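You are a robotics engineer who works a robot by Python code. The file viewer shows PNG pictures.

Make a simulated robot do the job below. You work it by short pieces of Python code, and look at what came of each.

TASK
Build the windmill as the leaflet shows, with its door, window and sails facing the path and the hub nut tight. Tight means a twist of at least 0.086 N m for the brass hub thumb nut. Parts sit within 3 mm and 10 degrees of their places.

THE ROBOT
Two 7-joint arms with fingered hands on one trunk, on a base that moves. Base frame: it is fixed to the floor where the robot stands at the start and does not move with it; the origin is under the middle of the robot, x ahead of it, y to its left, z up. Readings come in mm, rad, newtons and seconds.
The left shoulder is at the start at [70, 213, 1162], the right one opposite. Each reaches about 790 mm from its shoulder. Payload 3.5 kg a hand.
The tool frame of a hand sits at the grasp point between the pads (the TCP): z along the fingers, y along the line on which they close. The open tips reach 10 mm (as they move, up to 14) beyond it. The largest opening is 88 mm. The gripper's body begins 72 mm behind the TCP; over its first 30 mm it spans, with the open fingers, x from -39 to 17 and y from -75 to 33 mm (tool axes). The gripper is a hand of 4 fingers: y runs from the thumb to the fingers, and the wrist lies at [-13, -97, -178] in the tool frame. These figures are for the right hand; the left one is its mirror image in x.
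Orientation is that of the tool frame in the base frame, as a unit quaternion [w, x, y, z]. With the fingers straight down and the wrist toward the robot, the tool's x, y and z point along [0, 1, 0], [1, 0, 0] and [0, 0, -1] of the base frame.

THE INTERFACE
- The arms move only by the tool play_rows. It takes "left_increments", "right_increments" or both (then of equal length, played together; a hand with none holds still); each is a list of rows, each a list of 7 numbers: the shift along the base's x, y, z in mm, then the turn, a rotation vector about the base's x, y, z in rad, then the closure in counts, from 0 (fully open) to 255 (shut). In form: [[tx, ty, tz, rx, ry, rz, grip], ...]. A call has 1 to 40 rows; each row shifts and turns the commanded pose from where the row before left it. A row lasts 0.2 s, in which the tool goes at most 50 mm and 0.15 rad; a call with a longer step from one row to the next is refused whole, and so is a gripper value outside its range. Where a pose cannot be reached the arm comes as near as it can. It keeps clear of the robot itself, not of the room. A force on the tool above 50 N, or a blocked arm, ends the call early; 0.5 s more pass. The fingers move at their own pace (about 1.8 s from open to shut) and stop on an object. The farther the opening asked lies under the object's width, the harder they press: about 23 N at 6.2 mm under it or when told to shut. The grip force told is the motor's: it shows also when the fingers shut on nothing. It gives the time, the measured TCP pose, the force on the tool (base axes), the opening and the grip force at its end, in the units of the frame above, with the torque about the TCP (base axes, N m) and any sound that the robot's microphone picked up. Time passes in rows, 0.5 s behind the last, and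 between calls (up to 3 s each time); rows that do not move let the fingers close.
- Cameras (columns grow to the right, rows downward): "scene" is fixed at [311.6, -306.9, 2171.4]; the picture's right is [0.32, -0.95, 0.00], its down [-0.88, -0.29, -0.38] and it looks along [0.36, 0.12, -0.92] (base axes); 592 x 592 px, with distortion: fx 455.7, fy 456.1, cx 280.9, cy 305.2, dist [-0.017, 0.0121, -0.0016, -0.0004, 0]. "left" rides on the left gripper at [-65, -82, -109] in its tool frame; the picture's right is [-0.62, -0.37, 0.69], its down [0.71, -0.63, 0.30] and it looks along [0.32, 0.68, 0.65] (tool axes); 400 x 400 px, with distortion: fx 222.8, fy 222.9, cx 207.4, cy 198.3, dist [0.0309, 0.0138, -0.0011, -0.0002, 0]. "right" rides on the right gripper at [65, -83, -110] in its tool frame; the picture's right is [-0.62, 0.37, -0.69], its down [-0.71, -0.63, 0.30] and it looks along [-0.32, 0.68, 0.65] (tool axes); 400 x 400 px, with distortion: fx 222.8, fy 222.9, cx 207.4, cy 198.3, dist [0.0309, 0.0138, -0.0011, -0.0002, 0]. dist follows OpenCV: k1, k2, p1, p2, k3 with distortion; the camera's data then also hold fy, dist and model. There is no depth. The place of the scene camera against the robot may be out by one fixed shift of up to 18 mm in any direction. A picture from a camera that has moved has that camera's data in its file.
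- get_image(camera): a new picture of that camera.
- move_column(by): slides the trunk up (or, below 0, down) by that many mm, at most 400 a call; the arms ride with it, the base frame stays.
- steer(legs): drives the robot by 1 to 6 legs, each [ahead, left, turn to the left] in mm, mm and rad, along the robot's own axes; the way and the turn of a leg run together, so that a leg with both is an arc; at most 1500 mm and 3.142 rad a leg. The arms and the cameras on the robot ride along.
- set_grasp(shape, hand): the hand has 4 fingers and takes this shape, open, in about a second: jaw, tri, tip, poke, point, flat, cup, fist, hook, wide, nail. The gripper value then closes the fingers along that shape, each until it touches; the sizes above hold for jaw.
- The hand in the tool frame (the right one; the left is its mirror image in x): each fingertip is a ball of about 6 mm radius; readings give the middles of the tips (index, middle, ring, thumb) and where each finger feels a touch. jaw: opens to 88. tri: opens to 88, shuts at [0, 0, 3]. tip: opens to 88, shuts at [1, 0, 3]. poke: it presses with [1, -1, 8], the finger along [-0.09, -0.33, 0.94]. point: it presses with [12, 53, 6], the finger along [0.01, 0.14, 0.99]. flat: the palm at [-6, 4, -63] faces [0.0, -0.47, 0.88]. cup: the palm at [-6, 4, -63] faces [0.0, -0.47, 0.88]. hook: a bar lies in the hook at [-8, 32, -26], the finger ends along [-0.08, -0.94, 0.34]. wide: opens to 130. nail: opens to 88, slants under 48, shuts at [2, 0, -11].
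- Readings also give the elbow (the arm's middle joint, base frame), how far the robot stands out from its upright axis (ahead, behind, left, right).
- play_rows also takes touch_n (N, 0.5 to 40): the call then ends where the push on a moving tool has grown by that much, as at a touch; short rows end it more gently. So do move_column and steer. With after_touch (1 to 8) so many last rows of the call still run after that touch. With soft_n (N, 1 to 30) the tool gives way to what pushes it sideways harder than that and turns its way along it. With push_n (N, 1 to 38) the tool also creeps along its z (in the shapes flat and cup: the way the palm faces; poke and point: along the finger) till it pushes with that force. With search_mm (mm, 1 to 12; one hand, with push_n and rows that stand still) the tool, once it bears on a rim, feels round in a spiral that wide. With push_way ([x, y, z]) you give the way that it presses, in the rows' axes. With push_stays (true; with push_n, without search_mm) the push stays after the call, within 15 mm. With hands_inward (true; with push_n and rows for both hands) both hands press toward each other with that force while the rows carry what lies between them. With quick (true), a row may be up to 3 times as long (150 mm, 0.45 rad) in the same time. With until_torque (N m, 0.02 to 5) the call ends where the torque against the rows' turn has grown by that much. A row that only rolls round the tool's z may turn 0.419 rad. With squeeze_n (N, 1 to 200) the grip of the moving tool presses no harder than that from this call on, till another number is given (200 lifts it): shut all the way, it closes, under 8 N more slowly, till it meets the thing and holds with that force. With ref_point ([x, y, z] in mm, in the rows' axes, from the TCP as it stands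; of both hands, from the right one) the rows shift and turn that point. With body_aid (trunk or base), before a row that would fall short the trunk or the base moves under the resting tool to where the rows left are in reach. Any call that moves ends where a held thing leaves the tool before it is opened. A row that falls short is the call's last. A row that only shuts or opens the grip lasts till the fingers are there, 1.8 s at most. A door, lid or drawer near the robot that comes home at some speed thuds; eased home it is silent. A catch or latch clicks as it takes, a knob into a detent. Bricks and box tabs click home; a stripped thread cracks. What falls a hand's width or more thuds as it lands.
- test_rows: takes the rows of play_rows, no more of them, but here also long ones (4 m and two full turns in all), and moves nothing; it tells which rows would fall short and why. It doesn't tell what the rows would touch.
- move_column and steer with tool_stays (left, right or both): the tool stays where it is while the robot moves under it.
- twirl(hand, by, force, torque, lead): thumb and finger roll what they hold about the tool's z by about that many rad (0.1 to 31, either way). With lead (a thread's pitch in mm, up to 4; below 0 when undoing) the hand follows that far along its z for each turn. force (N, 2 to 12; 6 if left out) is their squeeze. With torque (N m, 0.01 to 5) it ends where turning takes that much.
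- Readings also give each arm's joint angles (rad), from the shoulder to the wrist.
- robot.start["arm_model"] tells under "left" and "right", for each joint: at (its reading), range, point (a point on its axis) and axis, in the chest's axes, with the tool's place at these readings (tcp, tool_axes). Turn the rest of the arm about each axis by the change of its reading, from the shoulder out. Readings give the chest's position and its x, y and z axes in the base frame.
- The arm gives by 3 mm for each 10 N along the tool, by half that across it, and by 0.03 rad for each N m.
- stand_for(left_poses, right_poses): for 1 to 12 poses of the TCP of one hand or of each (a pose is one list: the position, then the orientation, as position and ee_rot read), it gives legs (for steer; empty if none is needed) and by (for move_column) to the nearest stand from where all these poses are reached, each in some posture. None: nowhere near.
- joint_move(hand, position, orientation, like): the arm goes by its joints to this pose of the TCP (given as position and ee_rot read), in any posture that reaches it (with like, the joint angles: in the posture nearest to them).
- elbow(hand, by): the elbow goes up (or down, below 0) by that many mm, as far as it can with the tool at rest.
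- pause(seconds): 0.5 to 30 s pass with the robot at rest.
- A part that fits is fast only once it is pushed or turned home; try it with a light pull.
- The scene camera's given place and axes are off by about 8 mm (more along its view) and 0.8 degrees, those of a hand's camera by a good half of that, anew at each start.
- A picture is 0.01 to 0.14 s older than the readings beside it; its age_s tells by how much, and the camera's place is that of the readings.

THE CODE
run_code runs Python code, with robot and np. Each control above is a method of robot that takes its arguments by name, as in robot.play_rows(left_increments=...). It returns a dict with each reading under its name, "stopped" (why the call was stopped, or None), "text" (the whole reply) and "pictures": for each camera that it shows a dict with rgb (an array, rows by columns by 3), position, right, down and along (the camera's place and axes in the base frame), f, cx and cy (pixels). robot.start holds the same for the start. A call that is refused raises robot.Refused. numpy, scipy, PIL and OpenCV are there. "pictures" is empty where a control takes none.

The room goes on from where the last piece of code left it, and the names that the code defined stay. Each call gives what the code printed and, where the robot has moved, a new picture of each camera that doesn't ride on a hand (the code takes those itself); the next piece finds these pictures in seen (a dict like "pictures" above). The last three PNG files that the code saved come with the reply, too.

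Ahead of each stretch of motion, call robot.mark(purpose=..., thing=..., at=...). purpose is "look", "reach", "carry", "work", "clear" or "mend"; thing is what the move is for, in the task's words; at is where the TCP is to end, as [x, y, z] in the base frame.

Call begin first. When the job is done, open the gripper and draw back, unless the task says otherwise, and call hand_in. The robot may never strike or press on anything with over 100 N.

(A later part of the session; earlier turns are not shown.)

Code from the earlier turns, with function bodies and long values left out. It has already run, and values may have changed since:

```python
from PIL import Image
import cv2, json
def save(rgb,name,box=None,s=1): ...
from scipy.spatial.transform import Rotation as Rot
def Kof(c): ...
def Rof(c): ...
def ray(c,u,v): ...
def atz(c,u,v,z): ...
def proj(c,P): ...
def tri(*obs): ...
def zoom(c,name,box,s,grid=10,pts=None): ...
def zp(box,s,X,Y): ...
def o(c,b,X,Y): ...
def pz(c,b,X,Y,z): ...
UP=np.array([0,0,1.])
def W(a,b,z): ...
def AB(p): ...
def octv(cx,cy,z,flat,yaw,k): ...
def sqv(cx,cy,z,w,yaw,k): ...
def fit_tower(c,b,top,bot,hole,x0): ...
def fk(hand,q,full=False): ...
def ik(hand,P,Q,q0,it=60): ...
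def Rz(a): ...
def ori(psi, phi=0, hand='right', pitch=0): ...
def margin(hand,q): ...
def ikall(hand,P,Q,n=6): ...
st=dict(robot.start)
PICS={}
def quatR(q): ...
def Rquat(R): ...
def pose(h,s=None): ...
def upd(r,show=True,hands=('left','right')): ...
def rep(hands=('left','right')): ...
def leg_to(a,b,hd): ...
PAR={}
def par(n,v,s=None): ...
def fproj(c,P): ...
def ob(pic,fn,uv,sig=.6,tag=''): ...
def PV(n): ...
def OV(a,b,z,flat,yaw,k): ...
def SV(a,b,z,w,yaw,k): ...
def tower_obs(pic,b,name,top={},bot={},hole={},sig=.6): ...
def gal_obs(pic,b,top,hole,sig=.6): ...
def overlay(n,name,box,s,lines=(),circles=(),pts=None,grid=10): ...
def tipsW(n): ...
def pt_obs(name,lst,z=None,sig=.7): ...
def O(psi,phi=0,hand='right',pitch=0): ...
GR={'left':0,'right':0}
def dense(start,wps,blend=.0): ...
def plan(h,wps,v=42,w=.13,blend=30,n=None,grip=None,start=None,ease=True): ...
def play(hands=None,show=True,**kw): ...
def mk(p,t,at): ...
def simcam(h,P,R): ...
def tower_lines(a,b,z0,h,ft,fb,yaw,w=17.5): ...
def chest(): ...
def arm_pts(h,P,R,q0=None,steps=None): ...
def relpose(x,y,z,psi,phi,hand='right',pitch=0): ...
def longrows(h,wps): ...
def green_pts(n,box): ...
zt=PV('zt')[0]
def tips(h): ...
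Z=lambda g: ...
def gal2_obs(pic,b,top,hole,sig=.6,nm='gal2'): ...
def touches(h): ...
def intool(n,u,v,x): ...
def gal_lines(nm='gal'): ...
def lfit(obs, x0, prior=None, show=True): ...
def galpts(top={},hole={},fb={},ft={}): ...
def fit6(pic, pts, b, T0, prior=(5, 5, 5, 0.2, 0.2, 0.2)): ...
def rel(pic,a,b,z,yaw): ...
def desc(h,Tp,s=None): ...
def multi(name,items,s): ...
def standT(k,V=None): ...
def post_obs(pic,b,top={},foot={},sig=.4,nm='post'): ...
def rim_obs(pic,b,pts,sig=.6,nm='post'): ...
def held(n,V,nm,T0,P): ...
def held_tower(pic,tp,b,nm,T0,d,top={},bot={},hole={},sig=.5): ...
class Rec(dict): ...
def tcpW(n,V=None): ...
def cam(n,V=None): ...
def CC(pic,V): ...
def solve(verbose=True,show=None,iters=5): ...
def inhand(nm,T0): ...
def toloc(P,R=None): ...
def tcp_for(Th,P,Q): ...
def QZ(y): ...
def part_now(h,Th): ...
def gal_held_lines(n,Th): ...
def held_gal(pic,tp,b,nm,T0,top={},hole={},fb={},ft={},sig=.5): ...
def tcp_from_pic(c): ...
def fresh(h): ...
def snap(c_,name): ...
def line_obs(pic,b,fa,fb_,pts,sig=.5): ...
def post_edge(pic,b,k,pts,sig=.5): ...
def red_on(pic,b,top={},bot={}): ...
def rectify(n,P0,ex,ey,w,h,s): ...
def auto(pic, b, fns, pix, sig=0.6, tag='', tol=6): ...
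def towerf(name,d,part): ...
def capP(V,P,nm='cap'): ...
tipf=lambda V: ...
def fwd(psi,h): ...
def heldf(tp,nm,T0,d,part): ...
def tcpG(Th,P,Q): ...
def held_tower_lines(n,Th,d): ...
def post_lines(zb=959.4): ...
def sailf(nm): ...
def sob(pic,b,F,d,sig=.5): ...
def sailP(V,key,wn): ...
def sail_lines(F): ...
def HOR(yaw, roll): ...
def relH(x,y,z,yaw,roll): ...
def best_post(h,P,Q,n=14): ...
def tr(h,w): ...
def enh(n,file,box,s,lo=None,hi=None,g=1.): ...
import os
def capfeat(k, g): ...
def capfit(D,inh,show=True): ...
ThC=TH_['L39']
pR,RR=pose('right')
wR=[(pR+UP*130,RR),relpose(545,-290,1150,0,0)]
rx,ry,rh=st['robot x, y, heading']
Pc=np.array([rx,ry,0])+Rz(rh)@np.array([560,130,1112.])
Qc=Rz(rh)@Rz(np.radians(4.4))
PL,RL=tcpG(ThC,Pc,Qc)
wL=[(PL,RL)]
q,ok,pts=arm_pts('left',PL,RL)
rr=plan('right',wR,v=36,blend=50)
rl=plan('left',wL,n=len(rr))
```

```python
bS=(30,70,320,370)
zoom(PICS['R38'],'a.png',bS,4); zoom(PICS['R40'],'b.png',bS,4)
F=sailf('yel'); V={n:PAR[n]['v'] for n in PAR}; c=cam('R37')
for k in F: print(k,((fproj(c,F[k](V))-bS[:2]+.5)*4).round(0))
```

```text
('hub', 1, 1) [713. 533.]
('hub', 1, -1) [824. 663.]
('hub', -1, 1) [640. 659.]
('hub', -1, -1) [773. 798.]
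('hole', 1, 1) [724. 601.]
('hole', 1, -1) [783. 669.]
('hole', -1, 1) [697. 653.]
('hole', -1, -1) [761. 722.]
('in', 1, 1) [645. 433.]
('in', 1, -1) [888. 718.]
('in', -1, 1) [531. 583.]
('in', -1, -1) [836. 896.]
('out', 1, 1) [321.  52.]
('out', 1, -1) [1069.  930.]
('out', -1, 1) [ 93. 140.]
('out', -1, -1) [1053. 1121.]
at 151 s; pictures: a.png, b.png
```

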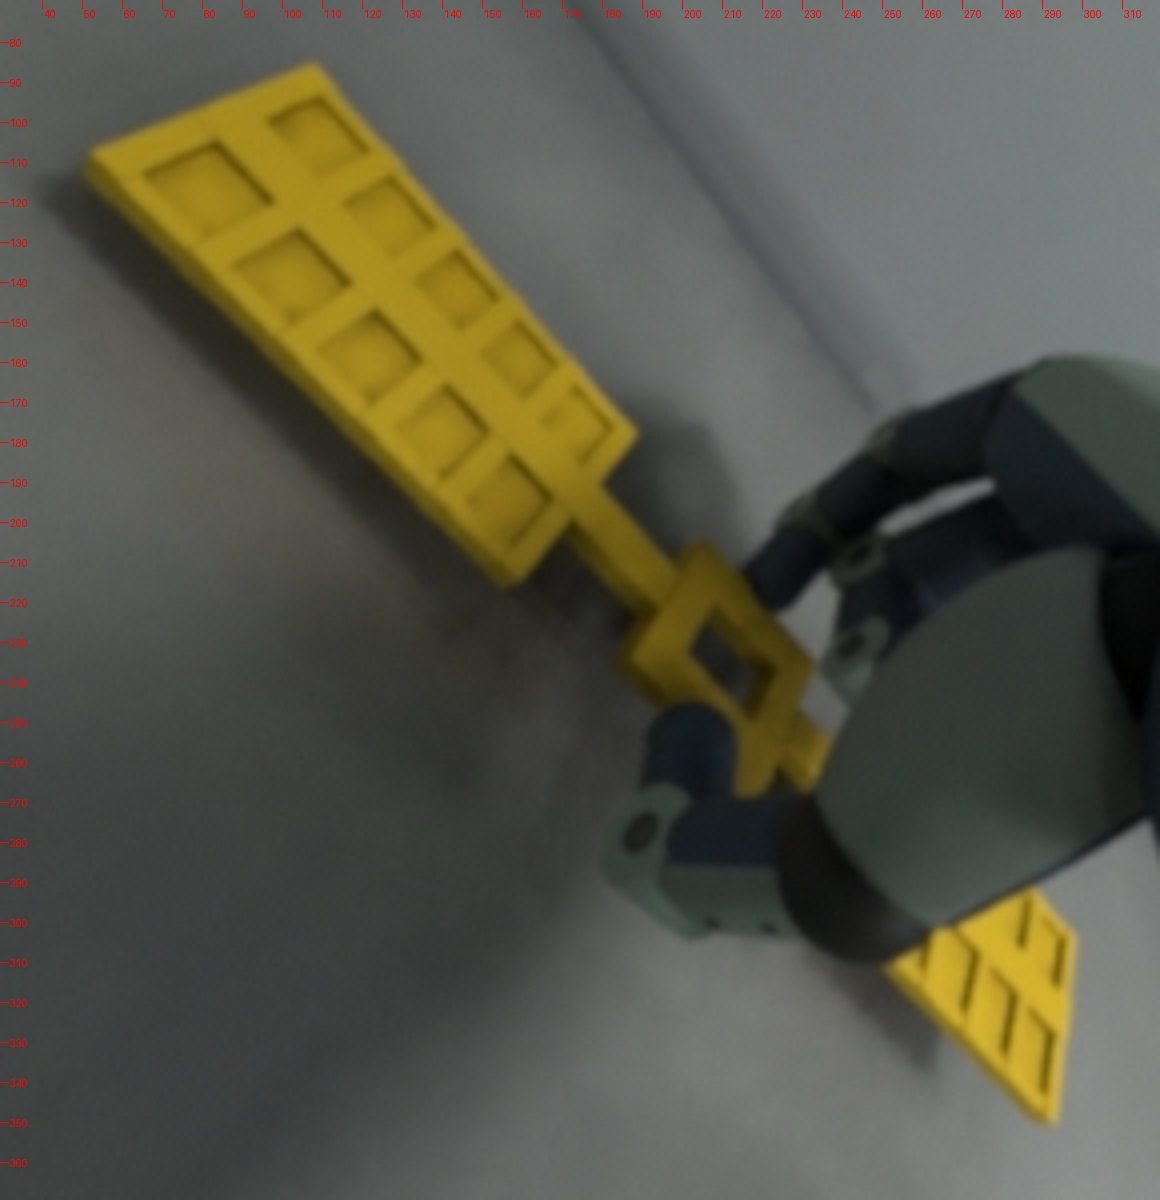

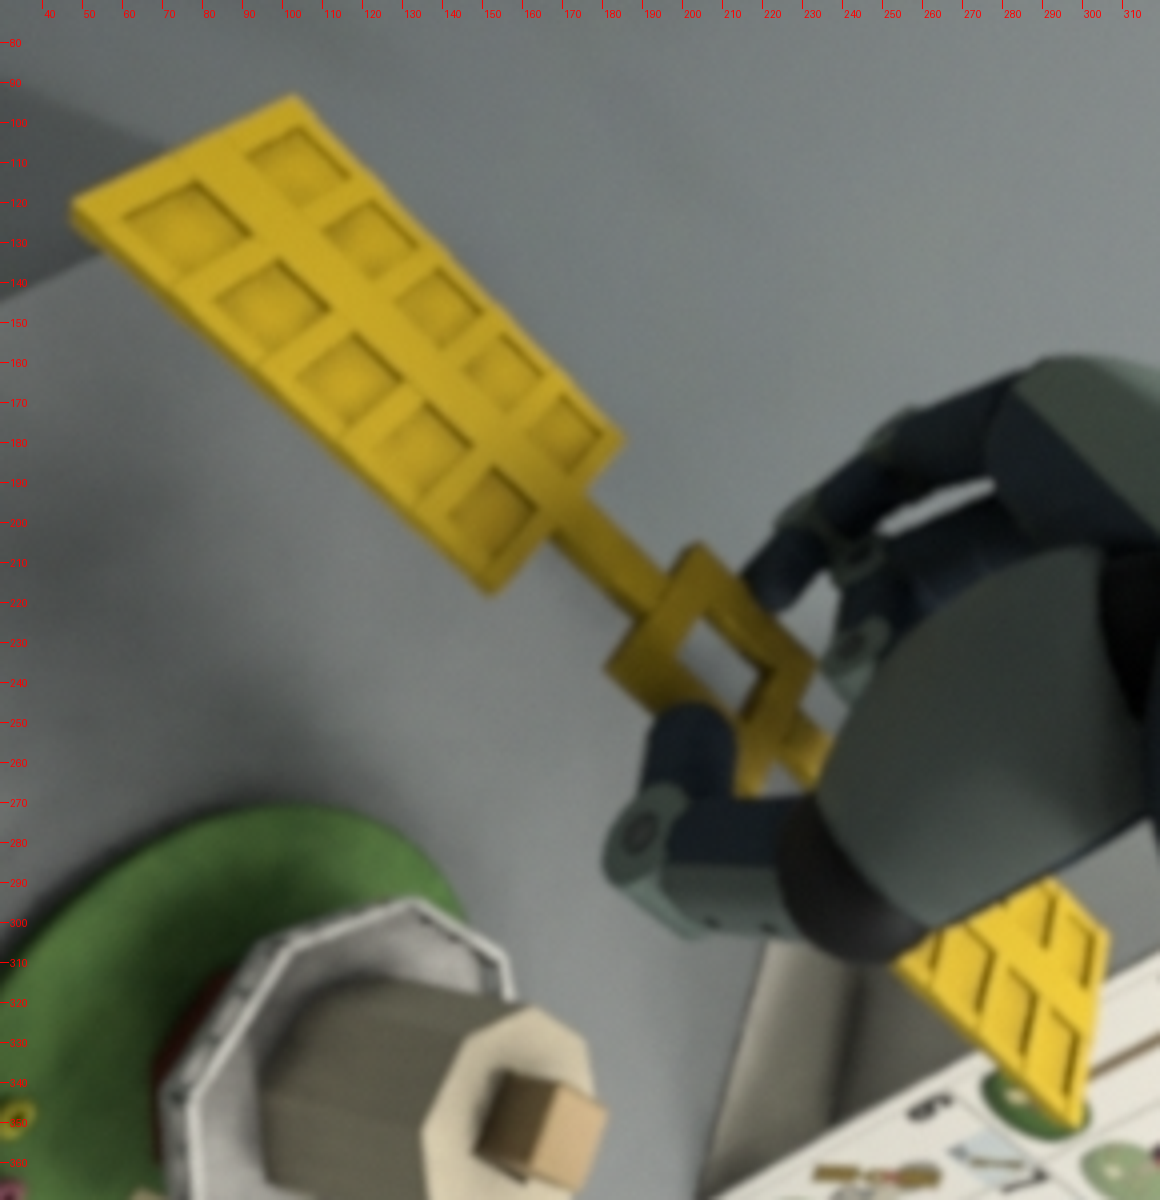

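```python
V={n:PAR[n]['v'] for n in PAR}
def sailfit(pic,b,d,T0,wn='yel_w'):
    V={n:PAR[n]['v'] for n in PAR}
    T=fit6(pic,[(sailP(V,k,wn),uv) for k,uv in d.items()],b,T0,(8,8,8,.3,.3,.3))
    Q0=np.array([[0,1,0],[1,0,0],[0,0,-1.]])
    print(pic,'centre of top face (tool)',(T[0]+T[1]@np.array([0,0,6.])).round(1),'rot vs nominal (tool xyz, deg)',np.degrees(Rot.from_matrix(T[1]@Q0.T).as_rotvec()).round(1))
    return T
p,R=tcpW('R37'); TY0=(R.T@(W(*PV('yel')[:2],zt)-p),R.T@QZ(PV('yel')[2])); print(TY0[0].round(1),TY0[1].round(2))
TY38=sailfit('R38',(bS,4),{('out',1,1):(316,61),('out',-1,1):(89,152),('in',1,1):(639,433),('in',-1,1):(518,579),('hub',1,1):(699,536),('hub',1,-1):(816,666),('out',1,-1):(1079,934),('out',-1,-1):(1060,1122)},TY0)
TY40=sailfit('R40',(bS,4),{('out',1,1):(296,92),('out',-1,1):(72,201),('in',1,1):(627,436),('in',-1,1):(497,590),('hub',1,1):(697,539),('hub',1,-1):(818,664),('hub',-1,1):(606,662),('out',1,-1):(1112,934),('out',-1,-1):(1083,1126)},TY0)
print(st['right_fingertips'])
```

```text
[ 0.1 -0.7 -5.6] [[-0.  1. -0.]
 [ 1.  0.  0.]
 [ 0. -0. -1.]]
fit [ 1.411  1.08   1.503 -0.028 -0.011 -0.011] sd [0.149 0.215 0.239 0.003 0.01  0.003] res [[-0.5, 1.0], [-0.2, -0.1], [-0.7, -0.0], [0.3, 0.2], [1.6, -1.0], [1.0, -1.2], [-0.8, -0.1], [-0.7, 1.0]]
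R38 centre of top face (tool) [  1.7   0.4 -10.1] rot vs nominal (tool xyz, deg) [-0.2 -1.5  0.6]
fit [ 1.254  1.396  2.838 -0.099 -0.104 -0.009] sd [0.141 0.198 0.226 0.003 0.011 0.002] res [[-0.4, 0.9], [-0.6, 0.3], [-0.2, 0.2], [-0.1, -0.1], [0.4, -1.4], [1.0, -1.1], [1.4, -0.4], [-0.5, 0.1], [-1.1, 1.2]]
R40 centre of top face (tool) [ 1.9  0.2 -8.7] rot vs nominal (tool xyz, deg) [-5.5 -5.6  0.5]
[[1.9, 16.0, -10.7], [-7.2, -3.2, -46.7], [-20.6, -5.4, -53.4], [1.8, -18.8, -11.5]]
at 151 s; pictures: none, as the robot has not moved
```

```python
upd(robot.pause(seconds=1.0)); print(st.get('right_touch'),st['right_fingertips'])
snap('right','R41')
def flow(n0,n1,box,pts,s=4,win=7):
    g=[cv2.cvtColor(np.asarray(PICS[n]['rgb']).astype(np.uint8),cv2.COLOR_RGB2GRAY) for n in (n0,n1)]
    p0=np.array([zp(box,s,*p) for p in pts],np.float32).reshape(-1,1,2)
    p1,ok,_=cv2.calcOpticalFlowPyrLK(g[0],g[1],p0,None,winSize=(2*win+1,)*2,maxLevel=2)
    return (p1-p0).reshape(-1,2)
with np.printoptions(precision=2): print(flow('R40','R41',bS,[(190,230),(296,165),(490,510),(570,430),(720,660),(1050,1070),(1070,960),(640,840)]))
zoom(PICS['R41'],'b.png',bS,4)
```

```text
t 151.9 stopped: None | robot [98.0, 657.7, 0.231] [243.4 618.8] chest z 1163.7
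  left AB [ 809.5  742.8 1135.1] F [-0.2  0.  -0.8] T [-0.02, -0.05, 0.0] w 44.2 gf 15.6 q [2.529, -0.047, 0.707, 1.408, 1.189, -0.483, 0.283]
  right AB [ 788.7  332.2 1149.5] F [-0.2 -0.1 -0.5] T [-0.01, 0.0, 0.07] w 22.1 gf 4.8 q [2.896, 0.236, -0.059, 1.775, 0.106, -0.452, -0.262]
   left_touch [[-2.7, 22.5, 2.5], [9.9, 28.3, 2.7], [23.3, 26.6, 0.1], [0.3, -27.1, 2.0]]
   right_touch [[-0.2, 12.3, -6.9], None, None, [-0.5, -14.8, -6.4]]
[[-0.2, 12.3, -6.9], None, None, [-0.5, -14.8, -6.4]] [[1.8, 17.1, -10.1], [-6.6, -1.4, -48.1], [-21.2, -3.7, -53.5], [1.2, -18.9, -10.2]]
[[-6.57  6.33]
 [-6.88  4.77]
 [-2.08  3.87]
 [-3.19  2.33]
 [ 0.06  0.67]
 [ 2.54 -4.97]
 [ 1.46 -5.09]
 [ 1.33  0.96]]
at 152 s; pictures: scene, b.png
```

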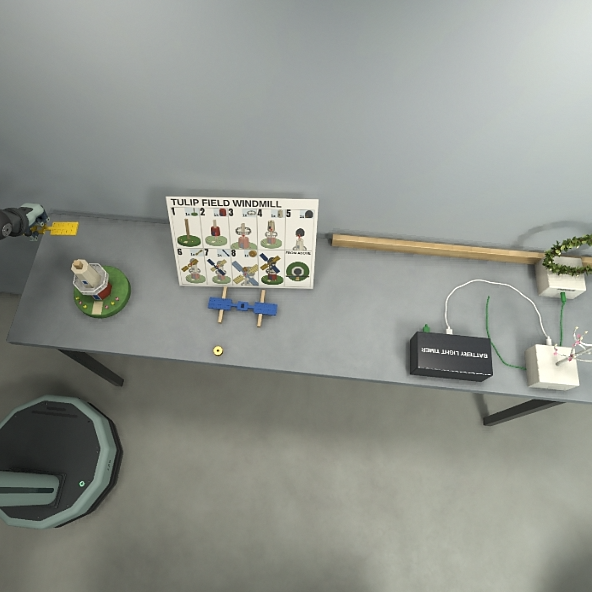

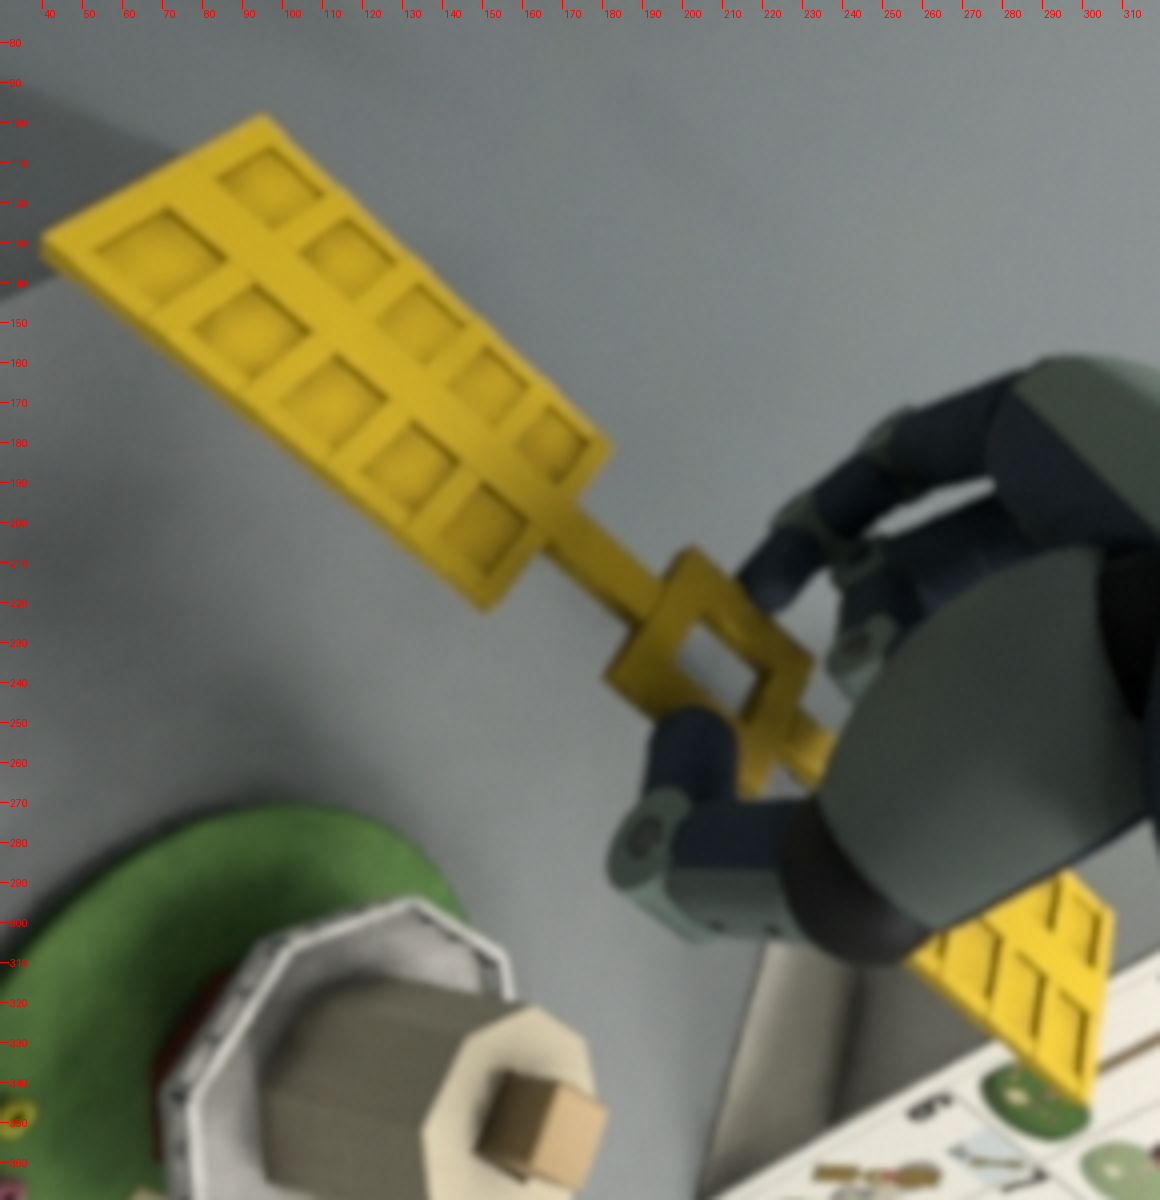

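```python
TY41=sailfit('R41',(bS,4),{('out',1,1):(264,112),('out',-1,1):(43,234),('in',1,1):(615,445),('in',-1,1):(490,605),('hub',1,1):(692,544),('hub',1,-1):(815,661),('hub',-1,1):(604,672),('out',1,-1):(1117,913),('out',-1,-1):(1093,1107)},TY0)
b2=(170,190,260,290)
ims=[]
for n in ['R37','R38','R40','R41']:
    enh(n,'t.png',b2,7,10,150,.8); ims.append(Image.open('t.png').copy())
im=Image.new('RGB',(1260,1400))
for i,m in enumerate(ims): im.paste(m,((i%2)*630,(i//2)*700))
im.save('a.png'); os.remove('t.png')
```

```text
fit [ 0.923  1.002  3.496 -0.115 -0.097  0.031] sd [0.139 0.195 0.23  0.003 0.011 0.002] res [[-0.0, 0.8], [-0.6, 0.5], [-0.2, -0.1], [0.2, 0.1], [-0.3, -1.5], [1.1, -0.9], [1.2, -0.4], [-0.6, 0.5], [-0.8, 0.9]]
R41 centre of top face (tool) [ 1.7 -0.2 -8.1] rot vs nominal (tool xyz, deg) [-5.1 -6.5 -1.8]
at 152 s; pictures: a.png
```

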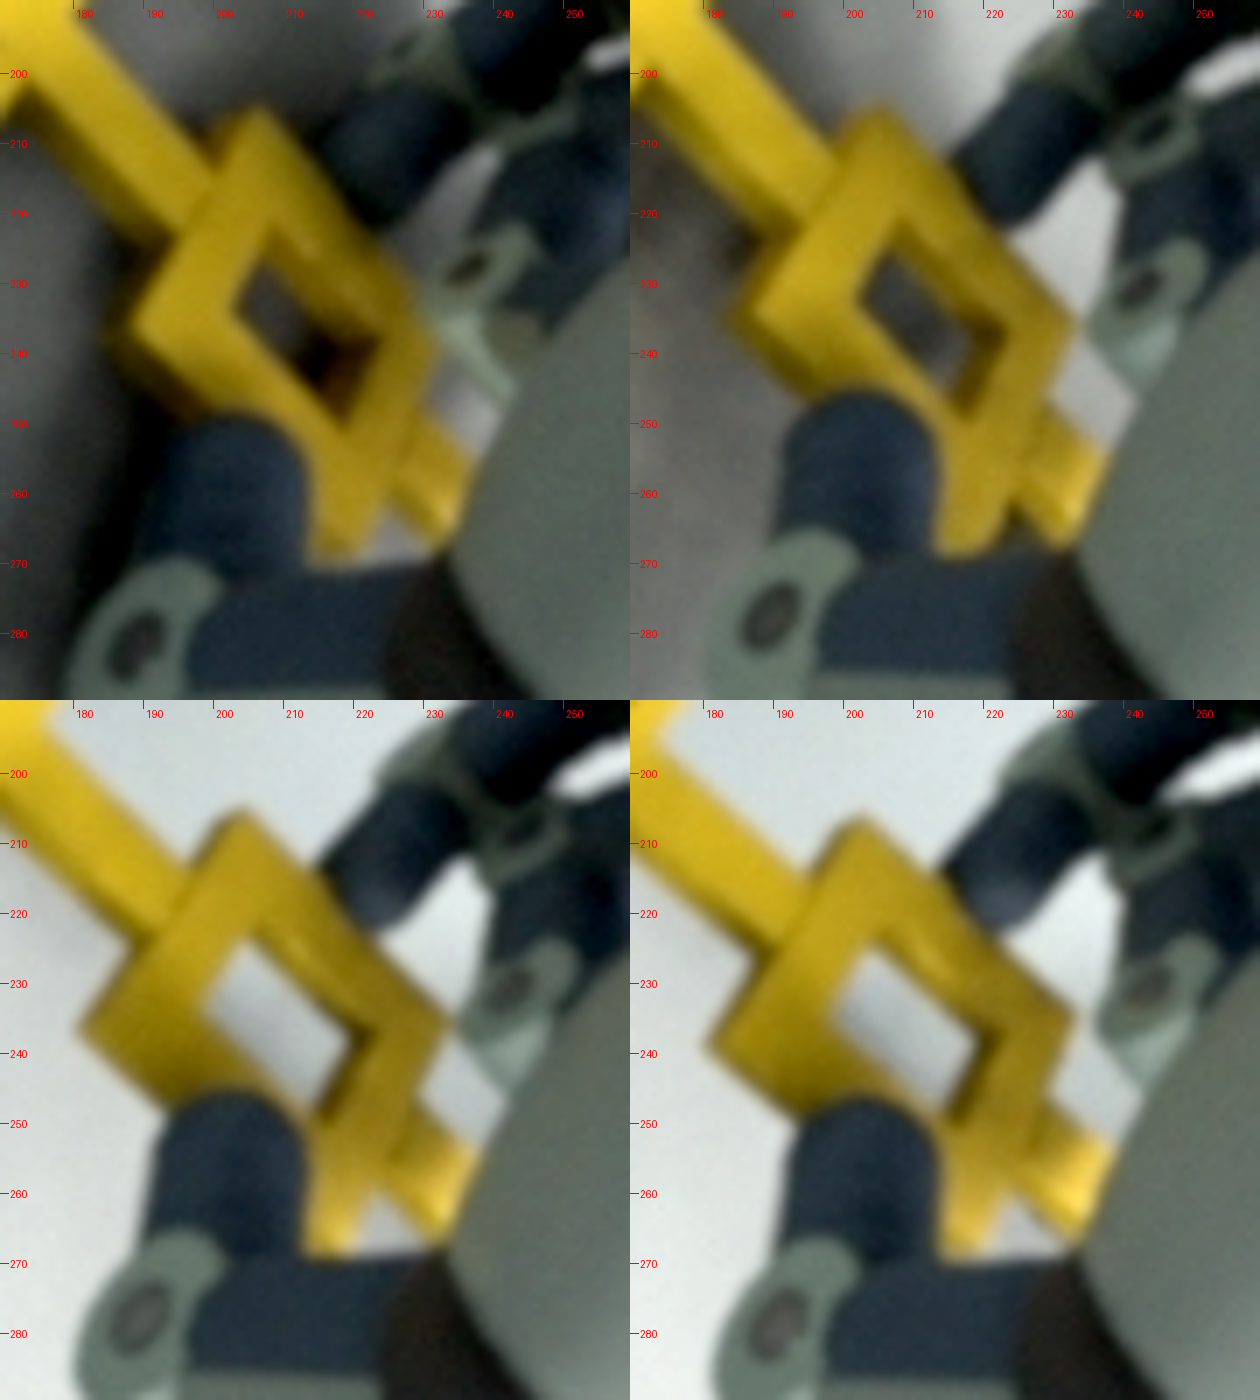

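```python
pa,pb,py=PV('post'); th=np.radians(55); dirn=np.array([np.cos(th),np.sin(th)])
cB=np.array([pa,pb])+174*dirn
Qs=QZ(-35)@Rot.from_euler('x',-8.1,degrees=True).as_matrix()
Pt,Rt=tcp_for(TY41,W(cB[0],cB[1],zt+14.8-1.0),Qs)
p0,R0=pose('right'); print(AB(Pt),AB(p0),np.degrees(Rot.from_matrix(Rt@R0.T).magnitude()))
dz=p0[2]-Pt[2]; rv=Rot.from_matrix(Rt@R0.T).as_rotvec()
fr=[.62,1,1,1,1,1]; zs=[60,170,dz-35,dz-12,dz-4,dz]
seq=[(p0,R0)]+[(np.r_[p0[:2]+f*(Pt-p0)[:2],p0[2]-z],Rot.from_rotvec(f*rv).as_matrix()@R0) for f,z in zip(fr,zs)]
rowsQ=[[*map(float,b[0]-a[0]),*map(float,Rot.from_matrix(b[1]@a[1].T).as_rotvec()),255] for a,b in zip(seq,seq[1:])]
print(np.round(rowsQ,2))
print(robot.test_rows(right_increments=rowsQ)['text'][:300])
for P,R in seq:
    c=[AB(P+R@(TY41[0]+TY41[1]@np.array([sx*18.2,sy*105,0]))) for sy in(-1,1) for sx in(-1,1)]
    print(AB(P).round(0),'near-end radii',[round(np.hypot(q[0]-pa,q[1]-pb)) for q in c[:2]],'z',[round(q[2]) for q in c],'far b',[round(q[1]) for q in c[2:]])
q,ok,pts=arm_pts('right',Pt,Rt); print(q.round(2),ok,pts.round(0))
for n in PICS:
    if 'tips' in PICS[n] and n in('R37','R38','R40','R41'): print(n,PICS[n]['tips'])
print([k for k in PICS['R37']])
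```

```text
[840.2 399.8 872.1] [ 788.7  332.2 1149.5] 37.5347582497785
[[  21.6   48.   -60.    -0.     0.1   -0.4  255. ]
 [  13.3   29.4 -110.    -0.     0.    -0.2  255. ]
 [   0.     0.   -72.4    0.     0.     0.   255. ]
 [   0.     0.   -23.     0.     0.     0.   255. ]
 [   0.     0.    -8.     0.     0.     0.   255. ]
 [   0.     0.    -4.     0.     0.     0.   255. ]]
every row is in reach
right fingertips at the last pose, as now bent (base frame): [[747.0, 573.0, 881.0], [730.0, 572.0, 921.0], [723.0, 560.0, 927.0], [714.0, 587.0, 885.0]]
[ 789.  332. 1150.] near-end radii [44, 74] z [1162, 1165, 1139, 1142] far b [437, 438]
[ 821.  374. 1090.] near-end radii [36, 60] z [1104, 1105, 1078, 1079] far b [479, 466]
[840. 400. 980.] near-end radii [71, 71] z [996, 996, 967, 967] far b [496, 475]
[840. 400. 907.] near-end radii [71, 71] z [924, 924, 894, 894] far b [496, 475]
[840. 400. 884.] near-end radii [71, 71] z [901, 901, 871, 871] far b [496, 475]
[840. 400. 876.] near-end radii [71, 71] z [893, 893, 863, 863] far b [496, 475]
[840. 400. 872.] near-end radii [71, 71] z [889, 889, 859, 859] far b [496, 475]
[ 2.1 -0.1  0.1  1.5  0.5 -0.1  0.6] True [[ 316.  470. 1164.]
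 [ 317.  403. 1163.]
 [ 394.  409. 1206.]
 [ 588.  429. 1280.]
 [ 732.  467. 1114.]
 [ 771.  443. 1058.]
 [ 794.  424. 1011.]]
R37 [[  1.9  16.  -10.7]
 [ -7.5  -3.2 -39.8]
 [-19.9  -5.5 -46.9]
 [  1.5 -21.1 -11.9]]
R38 [[  1.9  16.  -10.7]
 [ -7.2  -3.2 -46.7]
 [-20.6  -5.4 -53.4]
 [  1.8 -18.8 -11.5]]
R40 [[  1.9  16.  -10.7]
 [ -7.2  -3.2 -46.7]
 [-20.6  -5.4 -53.4]
 [  1.8 -18.8 -11.5]]
R41 [[  1.8  17.1 -10.1]
 [ -6.6  -1.4 -48.1]
 [-21.2  -3.7 -53.5]
 [  1.2 -18.9 -10.2]]
['position', 'right', 'down', 'along', 'f', 'cx', 'cy', 'fy', 'dist', 'model', 'age_s', 'rgb', 'cam', 'tcp', 'tips', 'stand', '_R']
at 152 s; pictures: scene
```

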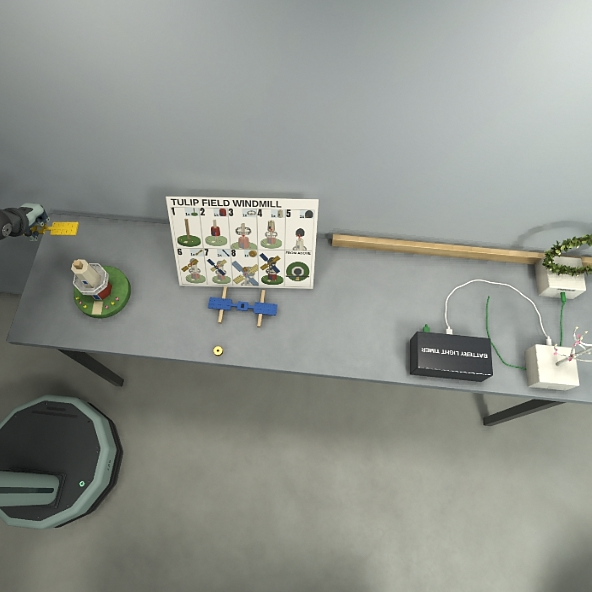

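```python
mk('mend','yellow sail',Pt)
play(right=rowsQ,quick=True,squeeze_n=3)
snap('right','R42'); zoom(PICS['R42'],'a.png',(0,0,400,400),2.5)
```

```text
t 154.2 stopped: None | robot [98.0, 657.7, 0.231] [243.4 618.8] chest z 1163.4
  right AB [840.7 399.3 872.2] F [0.  1.9 0.4] T [0.0, 0.02, 0.0] w 22.5 gf 3.3 q [2.087, -0.082, 0.127, 1.503, 0.469, -0.148, 0.583]
   left_touch [[-3.7, 23.5, 2.7], [8.8, 27.3, 2.7], [23.1, 25.7, 0.7], [0.7, -26.7, 1.9]]
   right_touch [[0.9, 12.9, -7.7], None, None, [-1.6, -14.9, -6.3]]
  >> ['left_touch: [[-3.7, 23.5, 2.7], [8.8, 27.3, 2.7], [23.1, 25.7, 0.7], [0.7, -26.7, 1.9]]', 'right_touch: [[0.9, 12.9, -7.7], -, -, [-1.6, -14.9, -6.3]]', "right joints allow a turn about the tool's z of: [1.222, -2.269]"]
at 154 s; pictures: scene, a.png
```

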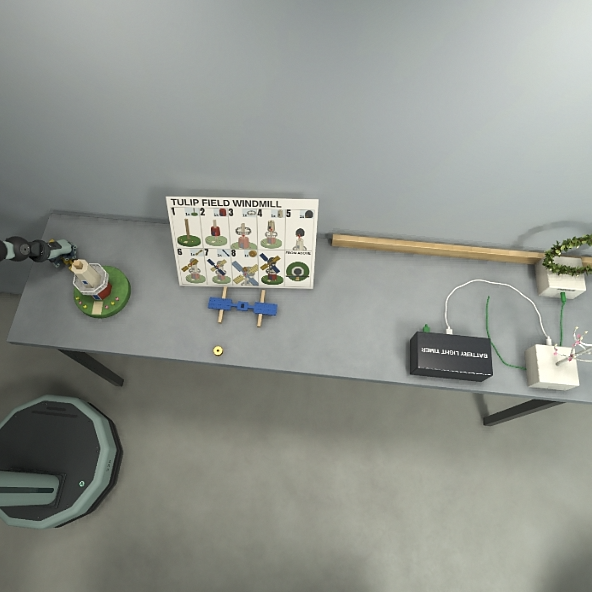

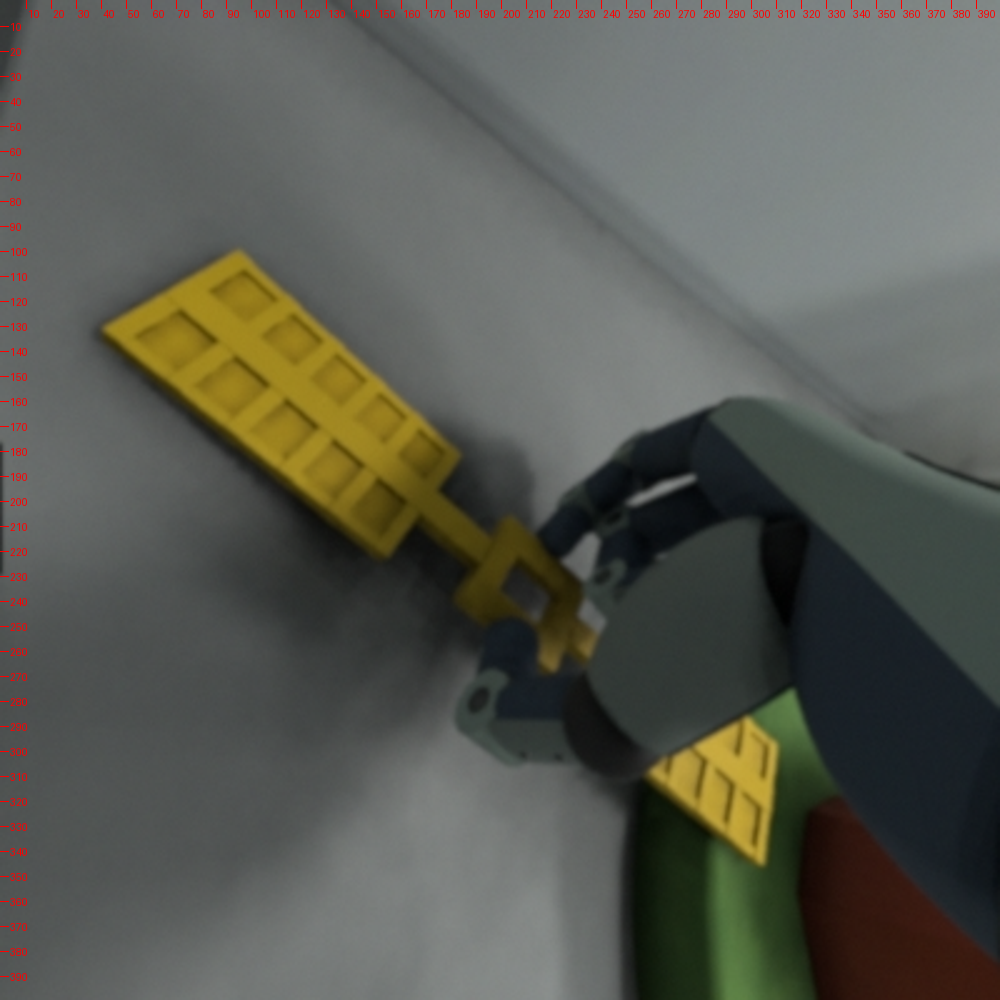

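```python
zoom(PICS['R42'],'a.png',bS,4)
c=cam('R42'); overlay('R42','b.png',(230,250,350,400),7,lines=post_lines())
# earlier tri readings
for n in PICS:
    if 'tips' in PICS[n] and PICS[n]['tips'] is not None:
        t=np.array(PICS[n]['tips'])
        if t[2][2]<-20 and t[1][2]>-8: print(n,t.round(0).tolist())
```

```text
R2 [[7.0, 49.0, 2.0], [-7.0, 50.0, 3.0], [-21.0, -6.0, -46.0], [-0.0, -50.0, 1.0]]
L10 [[-7.0, 21.0, 3.0], [8.0, 19.0, 2.0], [22.0, -6.0, -46.0], [1.0, -20.0, 4.0]]
L11 [[-6.0, 4.0, 2.0], [8.0, 4.0, 2.0], [21.0, -6.0, -47.0], [1.0, -7.0, 3.0]]
L12 [[-8.0, 6.0, 2.0], [8.0, 5.0, 5.0], [20.0, -4.0, -54.0], [0.0, -5.0, 2.0]]
L13 [[-7.0, 4.0, 2.0], [8.0, -0.0, 2.0], [20.0, -4.0, -54.0], [-3.0, -2.0, 1.0]]
L14 [[-7.0, 2.0, 2.0], [10.0, 2.0, 2.0], [20.0, -4.0, -54.0], [2.0, -2.0, 1.0]]
L20 [[-6.0, 3.0, 1.0], [8.0, 2.0, 1.0], [20.0, -4.0, -54.0], [0.0, -3.0, 1.0]]
L21 [[-6.0, 3.0, 1.0], [8.0, 2.0, 1.0], [20.0, -4.0, -54.0], [0.0, -3.0, 1.0]]
L22 [[-6.0, 2.0, 2.0], [8.0, 2.0, 1.0], [20.0, -4.0, -54.0], [0.0, -3.0, 1.0]]
tmp [[-6.0, 2.0, 2.0], [8.0, 2.0, 1.0], [20.0, -4.0, -54.0], [0.0, -3.0, 1.0]]
L23 [[-6.0, 2.0, 2.0], [8.0, 2.0, 1.0], [20.0, -4.0, -54.0], [0.0, -3.0, 1.0]]
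L24 [[-6.0, 3.0, 2.0], [8.0, 2.0, 1.0], [20.0, -4.0, -54.0], [0.0, -3.0, 1.0]]
L25 [[-6.0, 3.0, 2.0], [8.0, 2.0, 1.0], [20.0, -4.0, -54.0], [0.0, -3.0, 1.0]]
L26 [[-6.0, 3.0, 2.0], [8.0, 2.0, 1.0], [20.0, -4.0, -54.0], [0.0, -3.0, 1.0]]
L27 [[-8.0, 17.0, 3.0], [7.0, 17.0, 5.0], [20.0, -6.0, -47.0], [0.0, -18.0, 2.0]]
R28 [[7.0, 44.0, 3.0], [-7.0, 45.0, 3.0], [-21.0, -6.0, -48.0], [0.0, -46.0, 3.0]]
R29 [[7.0, 41.0, 4.0], [-7.0, 42.0, 2.0], [-21.0, -6.0, -46.0], [-0.0, -43.0, 3.0]]
R30 [[6.0, 25.0, 3.0], [-7.0, 26.0, 3.0], [-20.0, -6.0, -51.0], [0.0, -28.0, 2.0]]
R31 [[6.0, 25.0, 3.0], [-7.0, 24.0, 4.0], [-21.0, -4.0, -55.0], [1.0, -28.0, 2.0]]
R32 [[8.0, 24.0, 3.0], [-7.0, 24.0, 4.0], [-21.0, -4.0, -55.0], [1.0, -28.0, 2.0]]
R33 [[8.0, 24.0, 3.0], [-7.0, 24.0, 4.0], [-21.0, -4.0, -55.0], [1.0, -28.0, 2.0]]
R34 [[8.0, 24.0, 3.0], [-7.0, 24.0, 4.0], [-21.0, -4.0, -55.0], [1.0, -28.0, 2.0]]
at 154 s; pictures: a.png, b.png
```

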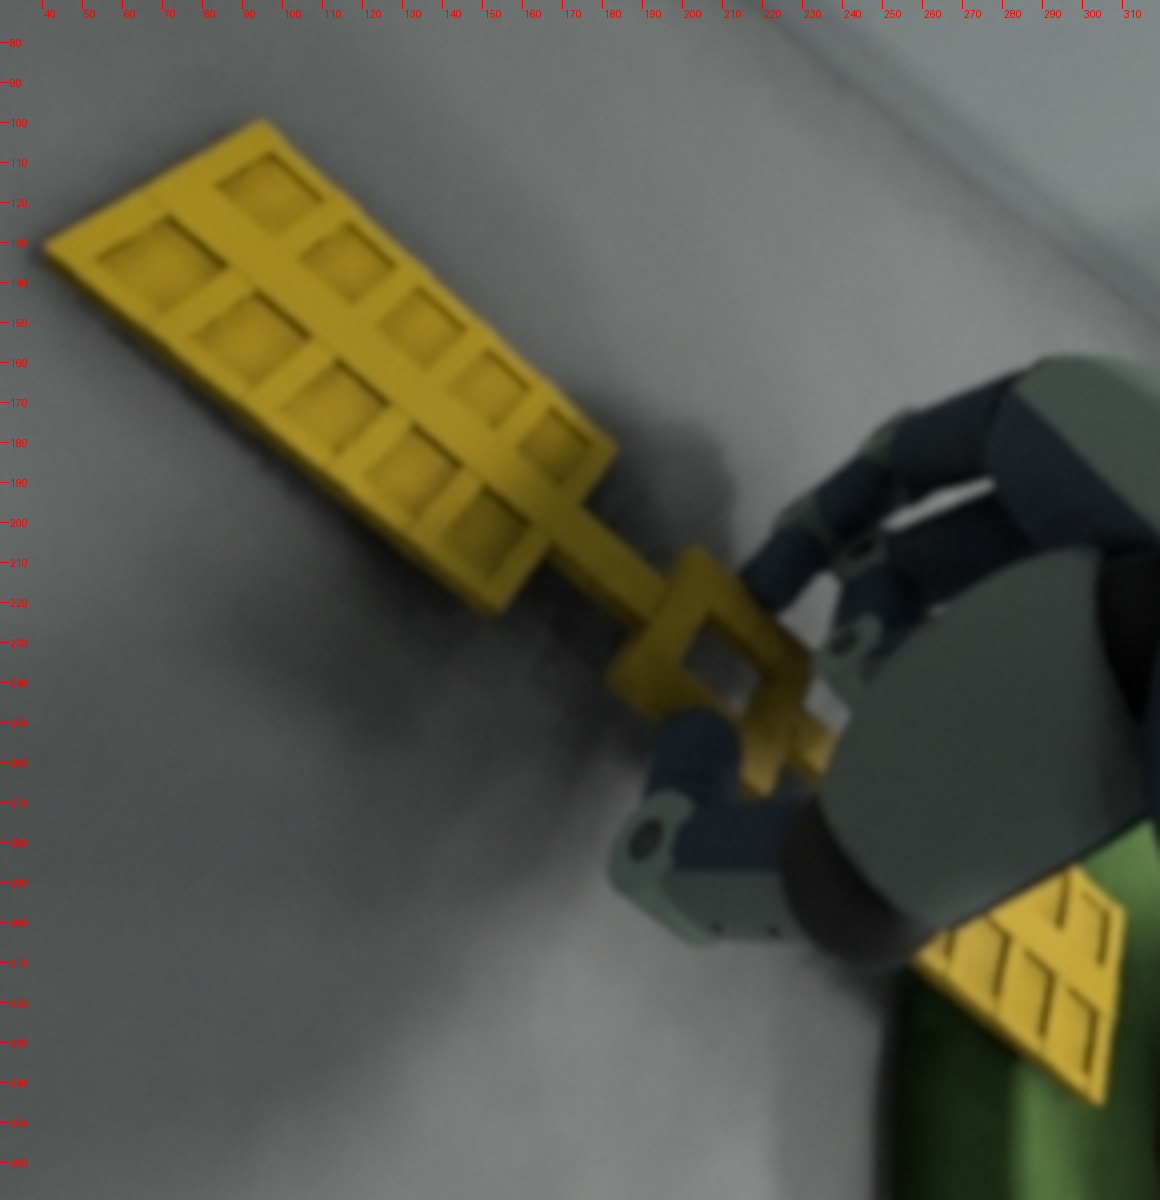

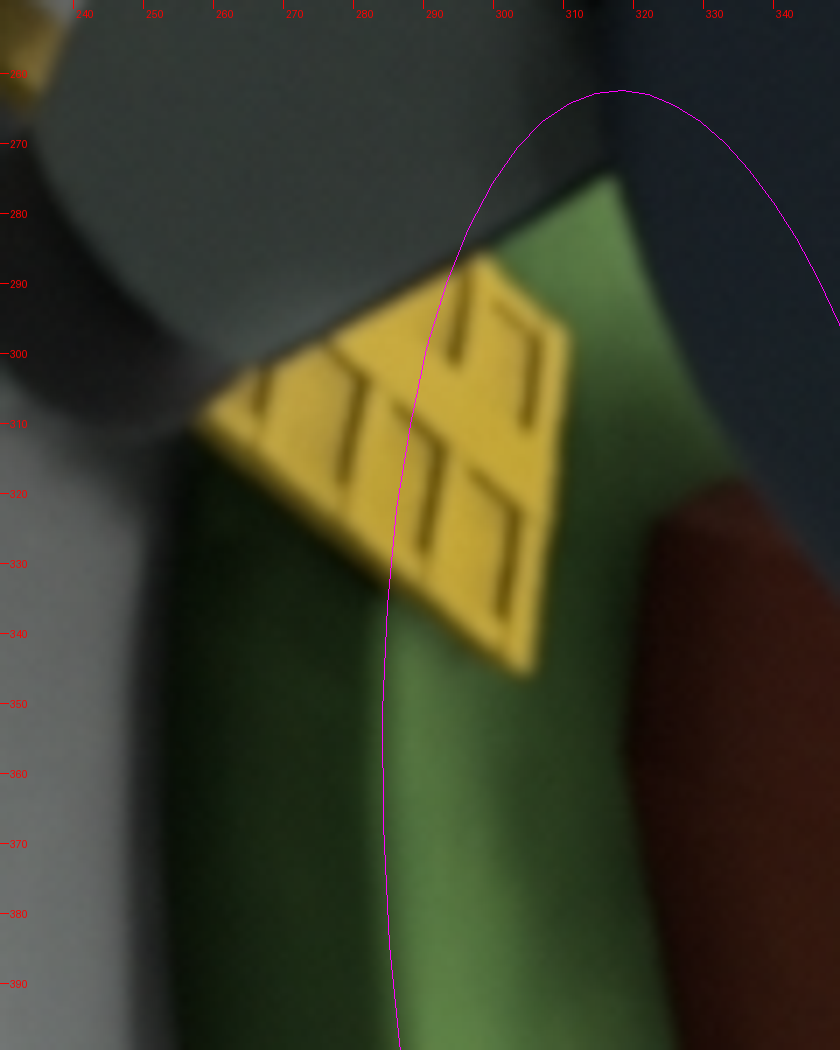

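```python
TY42=sailfit('R42',(bS,4),{('out',1,1):(264,117),('out',-1,1):(43,243),('in',1,1):(620,447),('in',-1,1):(498,606),('hub',1,1):(696,543),('hub',1,-1):(813,662),('hub',-1,1):(608,674),('out',1,-1):(1128,911),('out',-1,-1):(1105,1104)},TY0)
p,R=tcpW('R42'); print(desc('right',TY42,(p,R)))
for sy in(-1,1):
    for sx in(-1,1): print(AB(p+R@(TY42[0]+TY42[1]@np.array([sx*18.2,sy*105,0]))).round(1))
```

```text
fit [ 0.757  0.45   2.745 -0.126 -0.093  0.037] sd [0.14  0.195 0.229 0.003 0.011 0.002] res [[-0.2, 1.0], [-0.2, 0.2], [-0.8, -0.3], [-0.7, 0.5], [-0.4, -1.1], [2.8, -1.3], [1.5, -0.6], [-1.1, 0.2], [-0.8, 1.2]]
R42 centre of top face (tool) [ 1.6 -0.7 -8.8] rot vs nominal (tool xyz, deg) [-4.9 -7.1 -2.1]
(array([842. , 400.5, 874.6]), array([-34.3,   0.4,  -8.6]))
[768.5 325.  890.5]
[798.6 304.5 890.2]
[885.4 496.6 859. ]
[915.5 476.1 858.8]
at 154 s; pictures: none, as the robot has not moved
```

```python
p,R=tcpW('R42'); Ps=p+R@TY42[0]; Qs=QZ(-34.3)@Rot.from_euler('x',-8.3,degrees=True).as_matrix()
Q0=np.array([[0,1,0],[1,0,0],[0,0,-1.]])
TS=(np.array([0,-.7,5.7]),Q0)     # wanted: sail underside centre in the tool frame
Pg,Rg=tcp_for(TS,Ps+UP*.3,Qs); print(AB(Pg))
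mk('mend','yellow sail',Pg-Rg[:,2]*30)
rows=[Z(138)]+plan('right',[(Pg-Rg[:,2]*30,Rg)],v=20,grip=138)
play(right=rows)
upd(robot.set_grasp(shape='tri',hand='right')); GR['right']=0
snap('right','R43'); zoom(PICS['R43'],'a.png',bS,4); print(st['right_fingertips'])
```

```text
[842.3 400.  880.6]
t 156.5 stopped: None | robot [98.0, 657.7, 0.231] [243.4 618.8] chest z 1163.3
  right AB [845.9 402.8 910.5] F [-0.  -0.6  0.5] T [-0.01, -0.01, 0.01] w 40.1 gf 0.1 q [2.155, -0.195, 0.11, 1.501, 0.557, -0.216, 0.545]
   left_touch [[-2.5, 23.1, 3.0], [8.9, 28.4, 3.1], [23.0, 25.3, 0.0], [0.5, -27.1, 0.7]]
  >> ['left_touch: [[-2.5, 23.1, 3.0], [8.9, 28.4, 3.1], [23.0, 25.3, 0.0], [0.5, -27.1, 0.7]]', "right joints allow a turn about the tool's z of: [0.873, -2.269]"]
t 157.4 stopped: None | robot [98.0, 657.7, 0.231] [243.4 618.8] chest z 1163.3
  left AB [ 808.9  743.4 1133.9] F [ 0.8  0.2 -0.3] T [0.0, -0.02, 0.0] w 44.1 gf 16.2 q [2.531, -0.045, 0.709, 1.412, 1.19, -0.483, 0.284]
  right AB [845.9 402.8 910.4] F [-1.1 -0.7 -0.2] T [0.04, -0.02, -0.01] w 77.6 gf 0.1 q [2.154, -0.195, 0.112, 1.501, 0.557, -0.216, 0.545]
   left_touch [[-3.3, 22.8, 2.9], [8.9, 27.9, 2.8], [23.3, 25.4, -0.2], [1.4, -27.6, 2.2]]
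[[6.3, 46.4, 3.6], [-7.7, 43.6, 4.7], [-21.0, -5.3, -46.6], [1.2, -49.5, 1.0]]
at 158 s; pictures: scene, a.png
```

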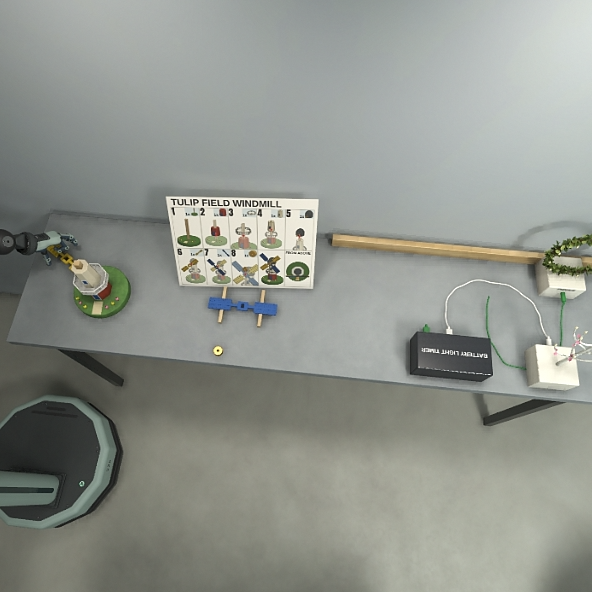

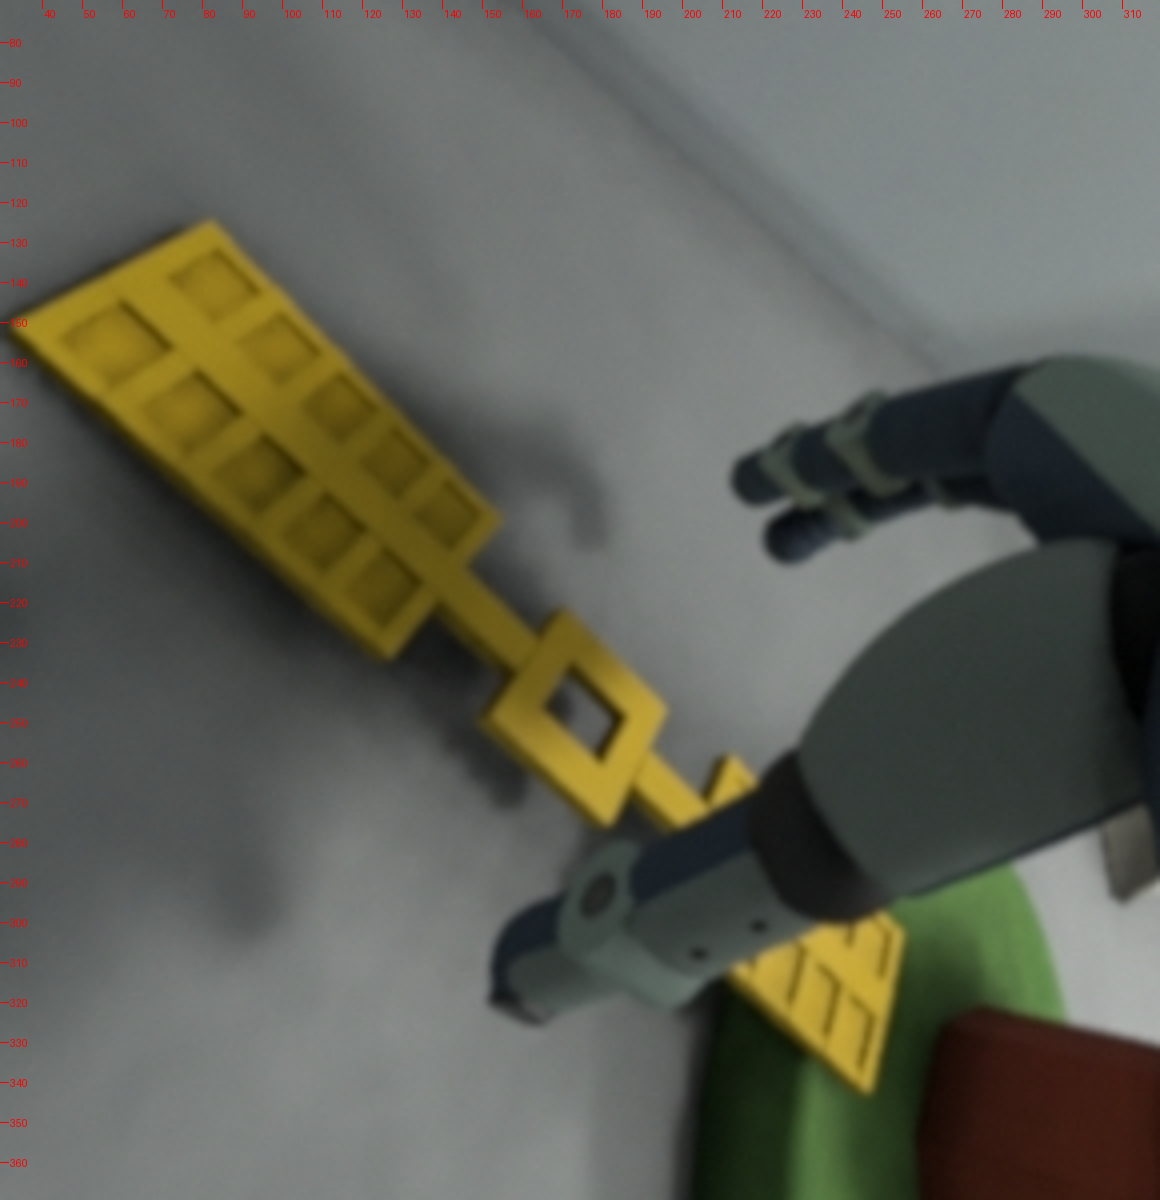

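```python
T43=sailfit('R43',(bS,4),{('out',1,1):(212,219),('out',-1,1):(8,321),('in',1,1):(504,516),('in',-1,1):(390,654),('hub',1,1):(567,606),('hub',1,-1):(669,711),('hub',-1,1):(480,712),('hub',-1,-1):(610,824),('in',1,-1):(731,754),('out',1,-1):(907,932),('out',-1,-1):(871,1092)},(np.array([0,0,36.]),Q0))
print(desc('right',T43,tcpW('R43')))
p,R=tcpW('R43'); Ps=p+R@T43[0]; Qs=R@T43[1]
Pg,Rg=tcpG(TS,Ps,Qs); print(AB(Pg),np.degrees(Rot.from_matrix(Rg@R.T).as_rotvec()))
```

```text
fit [ 0.679 -1.803  0.037 -0.     0.015  0.008] sd [0.148 0.223 0.321 0.004 0.013 0.003] res [[-0.1, 0.0], [0.2, 0.4], [-0.2, 0.2], [-0.7, 0.3], [-0.5, -1.5], [0.1, -1.1], [1.7, 0.5], [-0.3, 0.5], [0.2, -0.5], [-0.5, -0.1], [-0.1, 1.0]]
R43 centre of top face (tool) [ 0.7 -1.7 30. ] rot vs nominal (tool xyz, deg) [ 0.9 -0.  -0.4]
(array([842.7, 400.4, 874.2]), array([-34.2,   0.7,  -8.4]))
[843.8 400.6 879.8] [0.3 0.9 0.3]
at 158 s; pictures: none, as the robot has not moved
```

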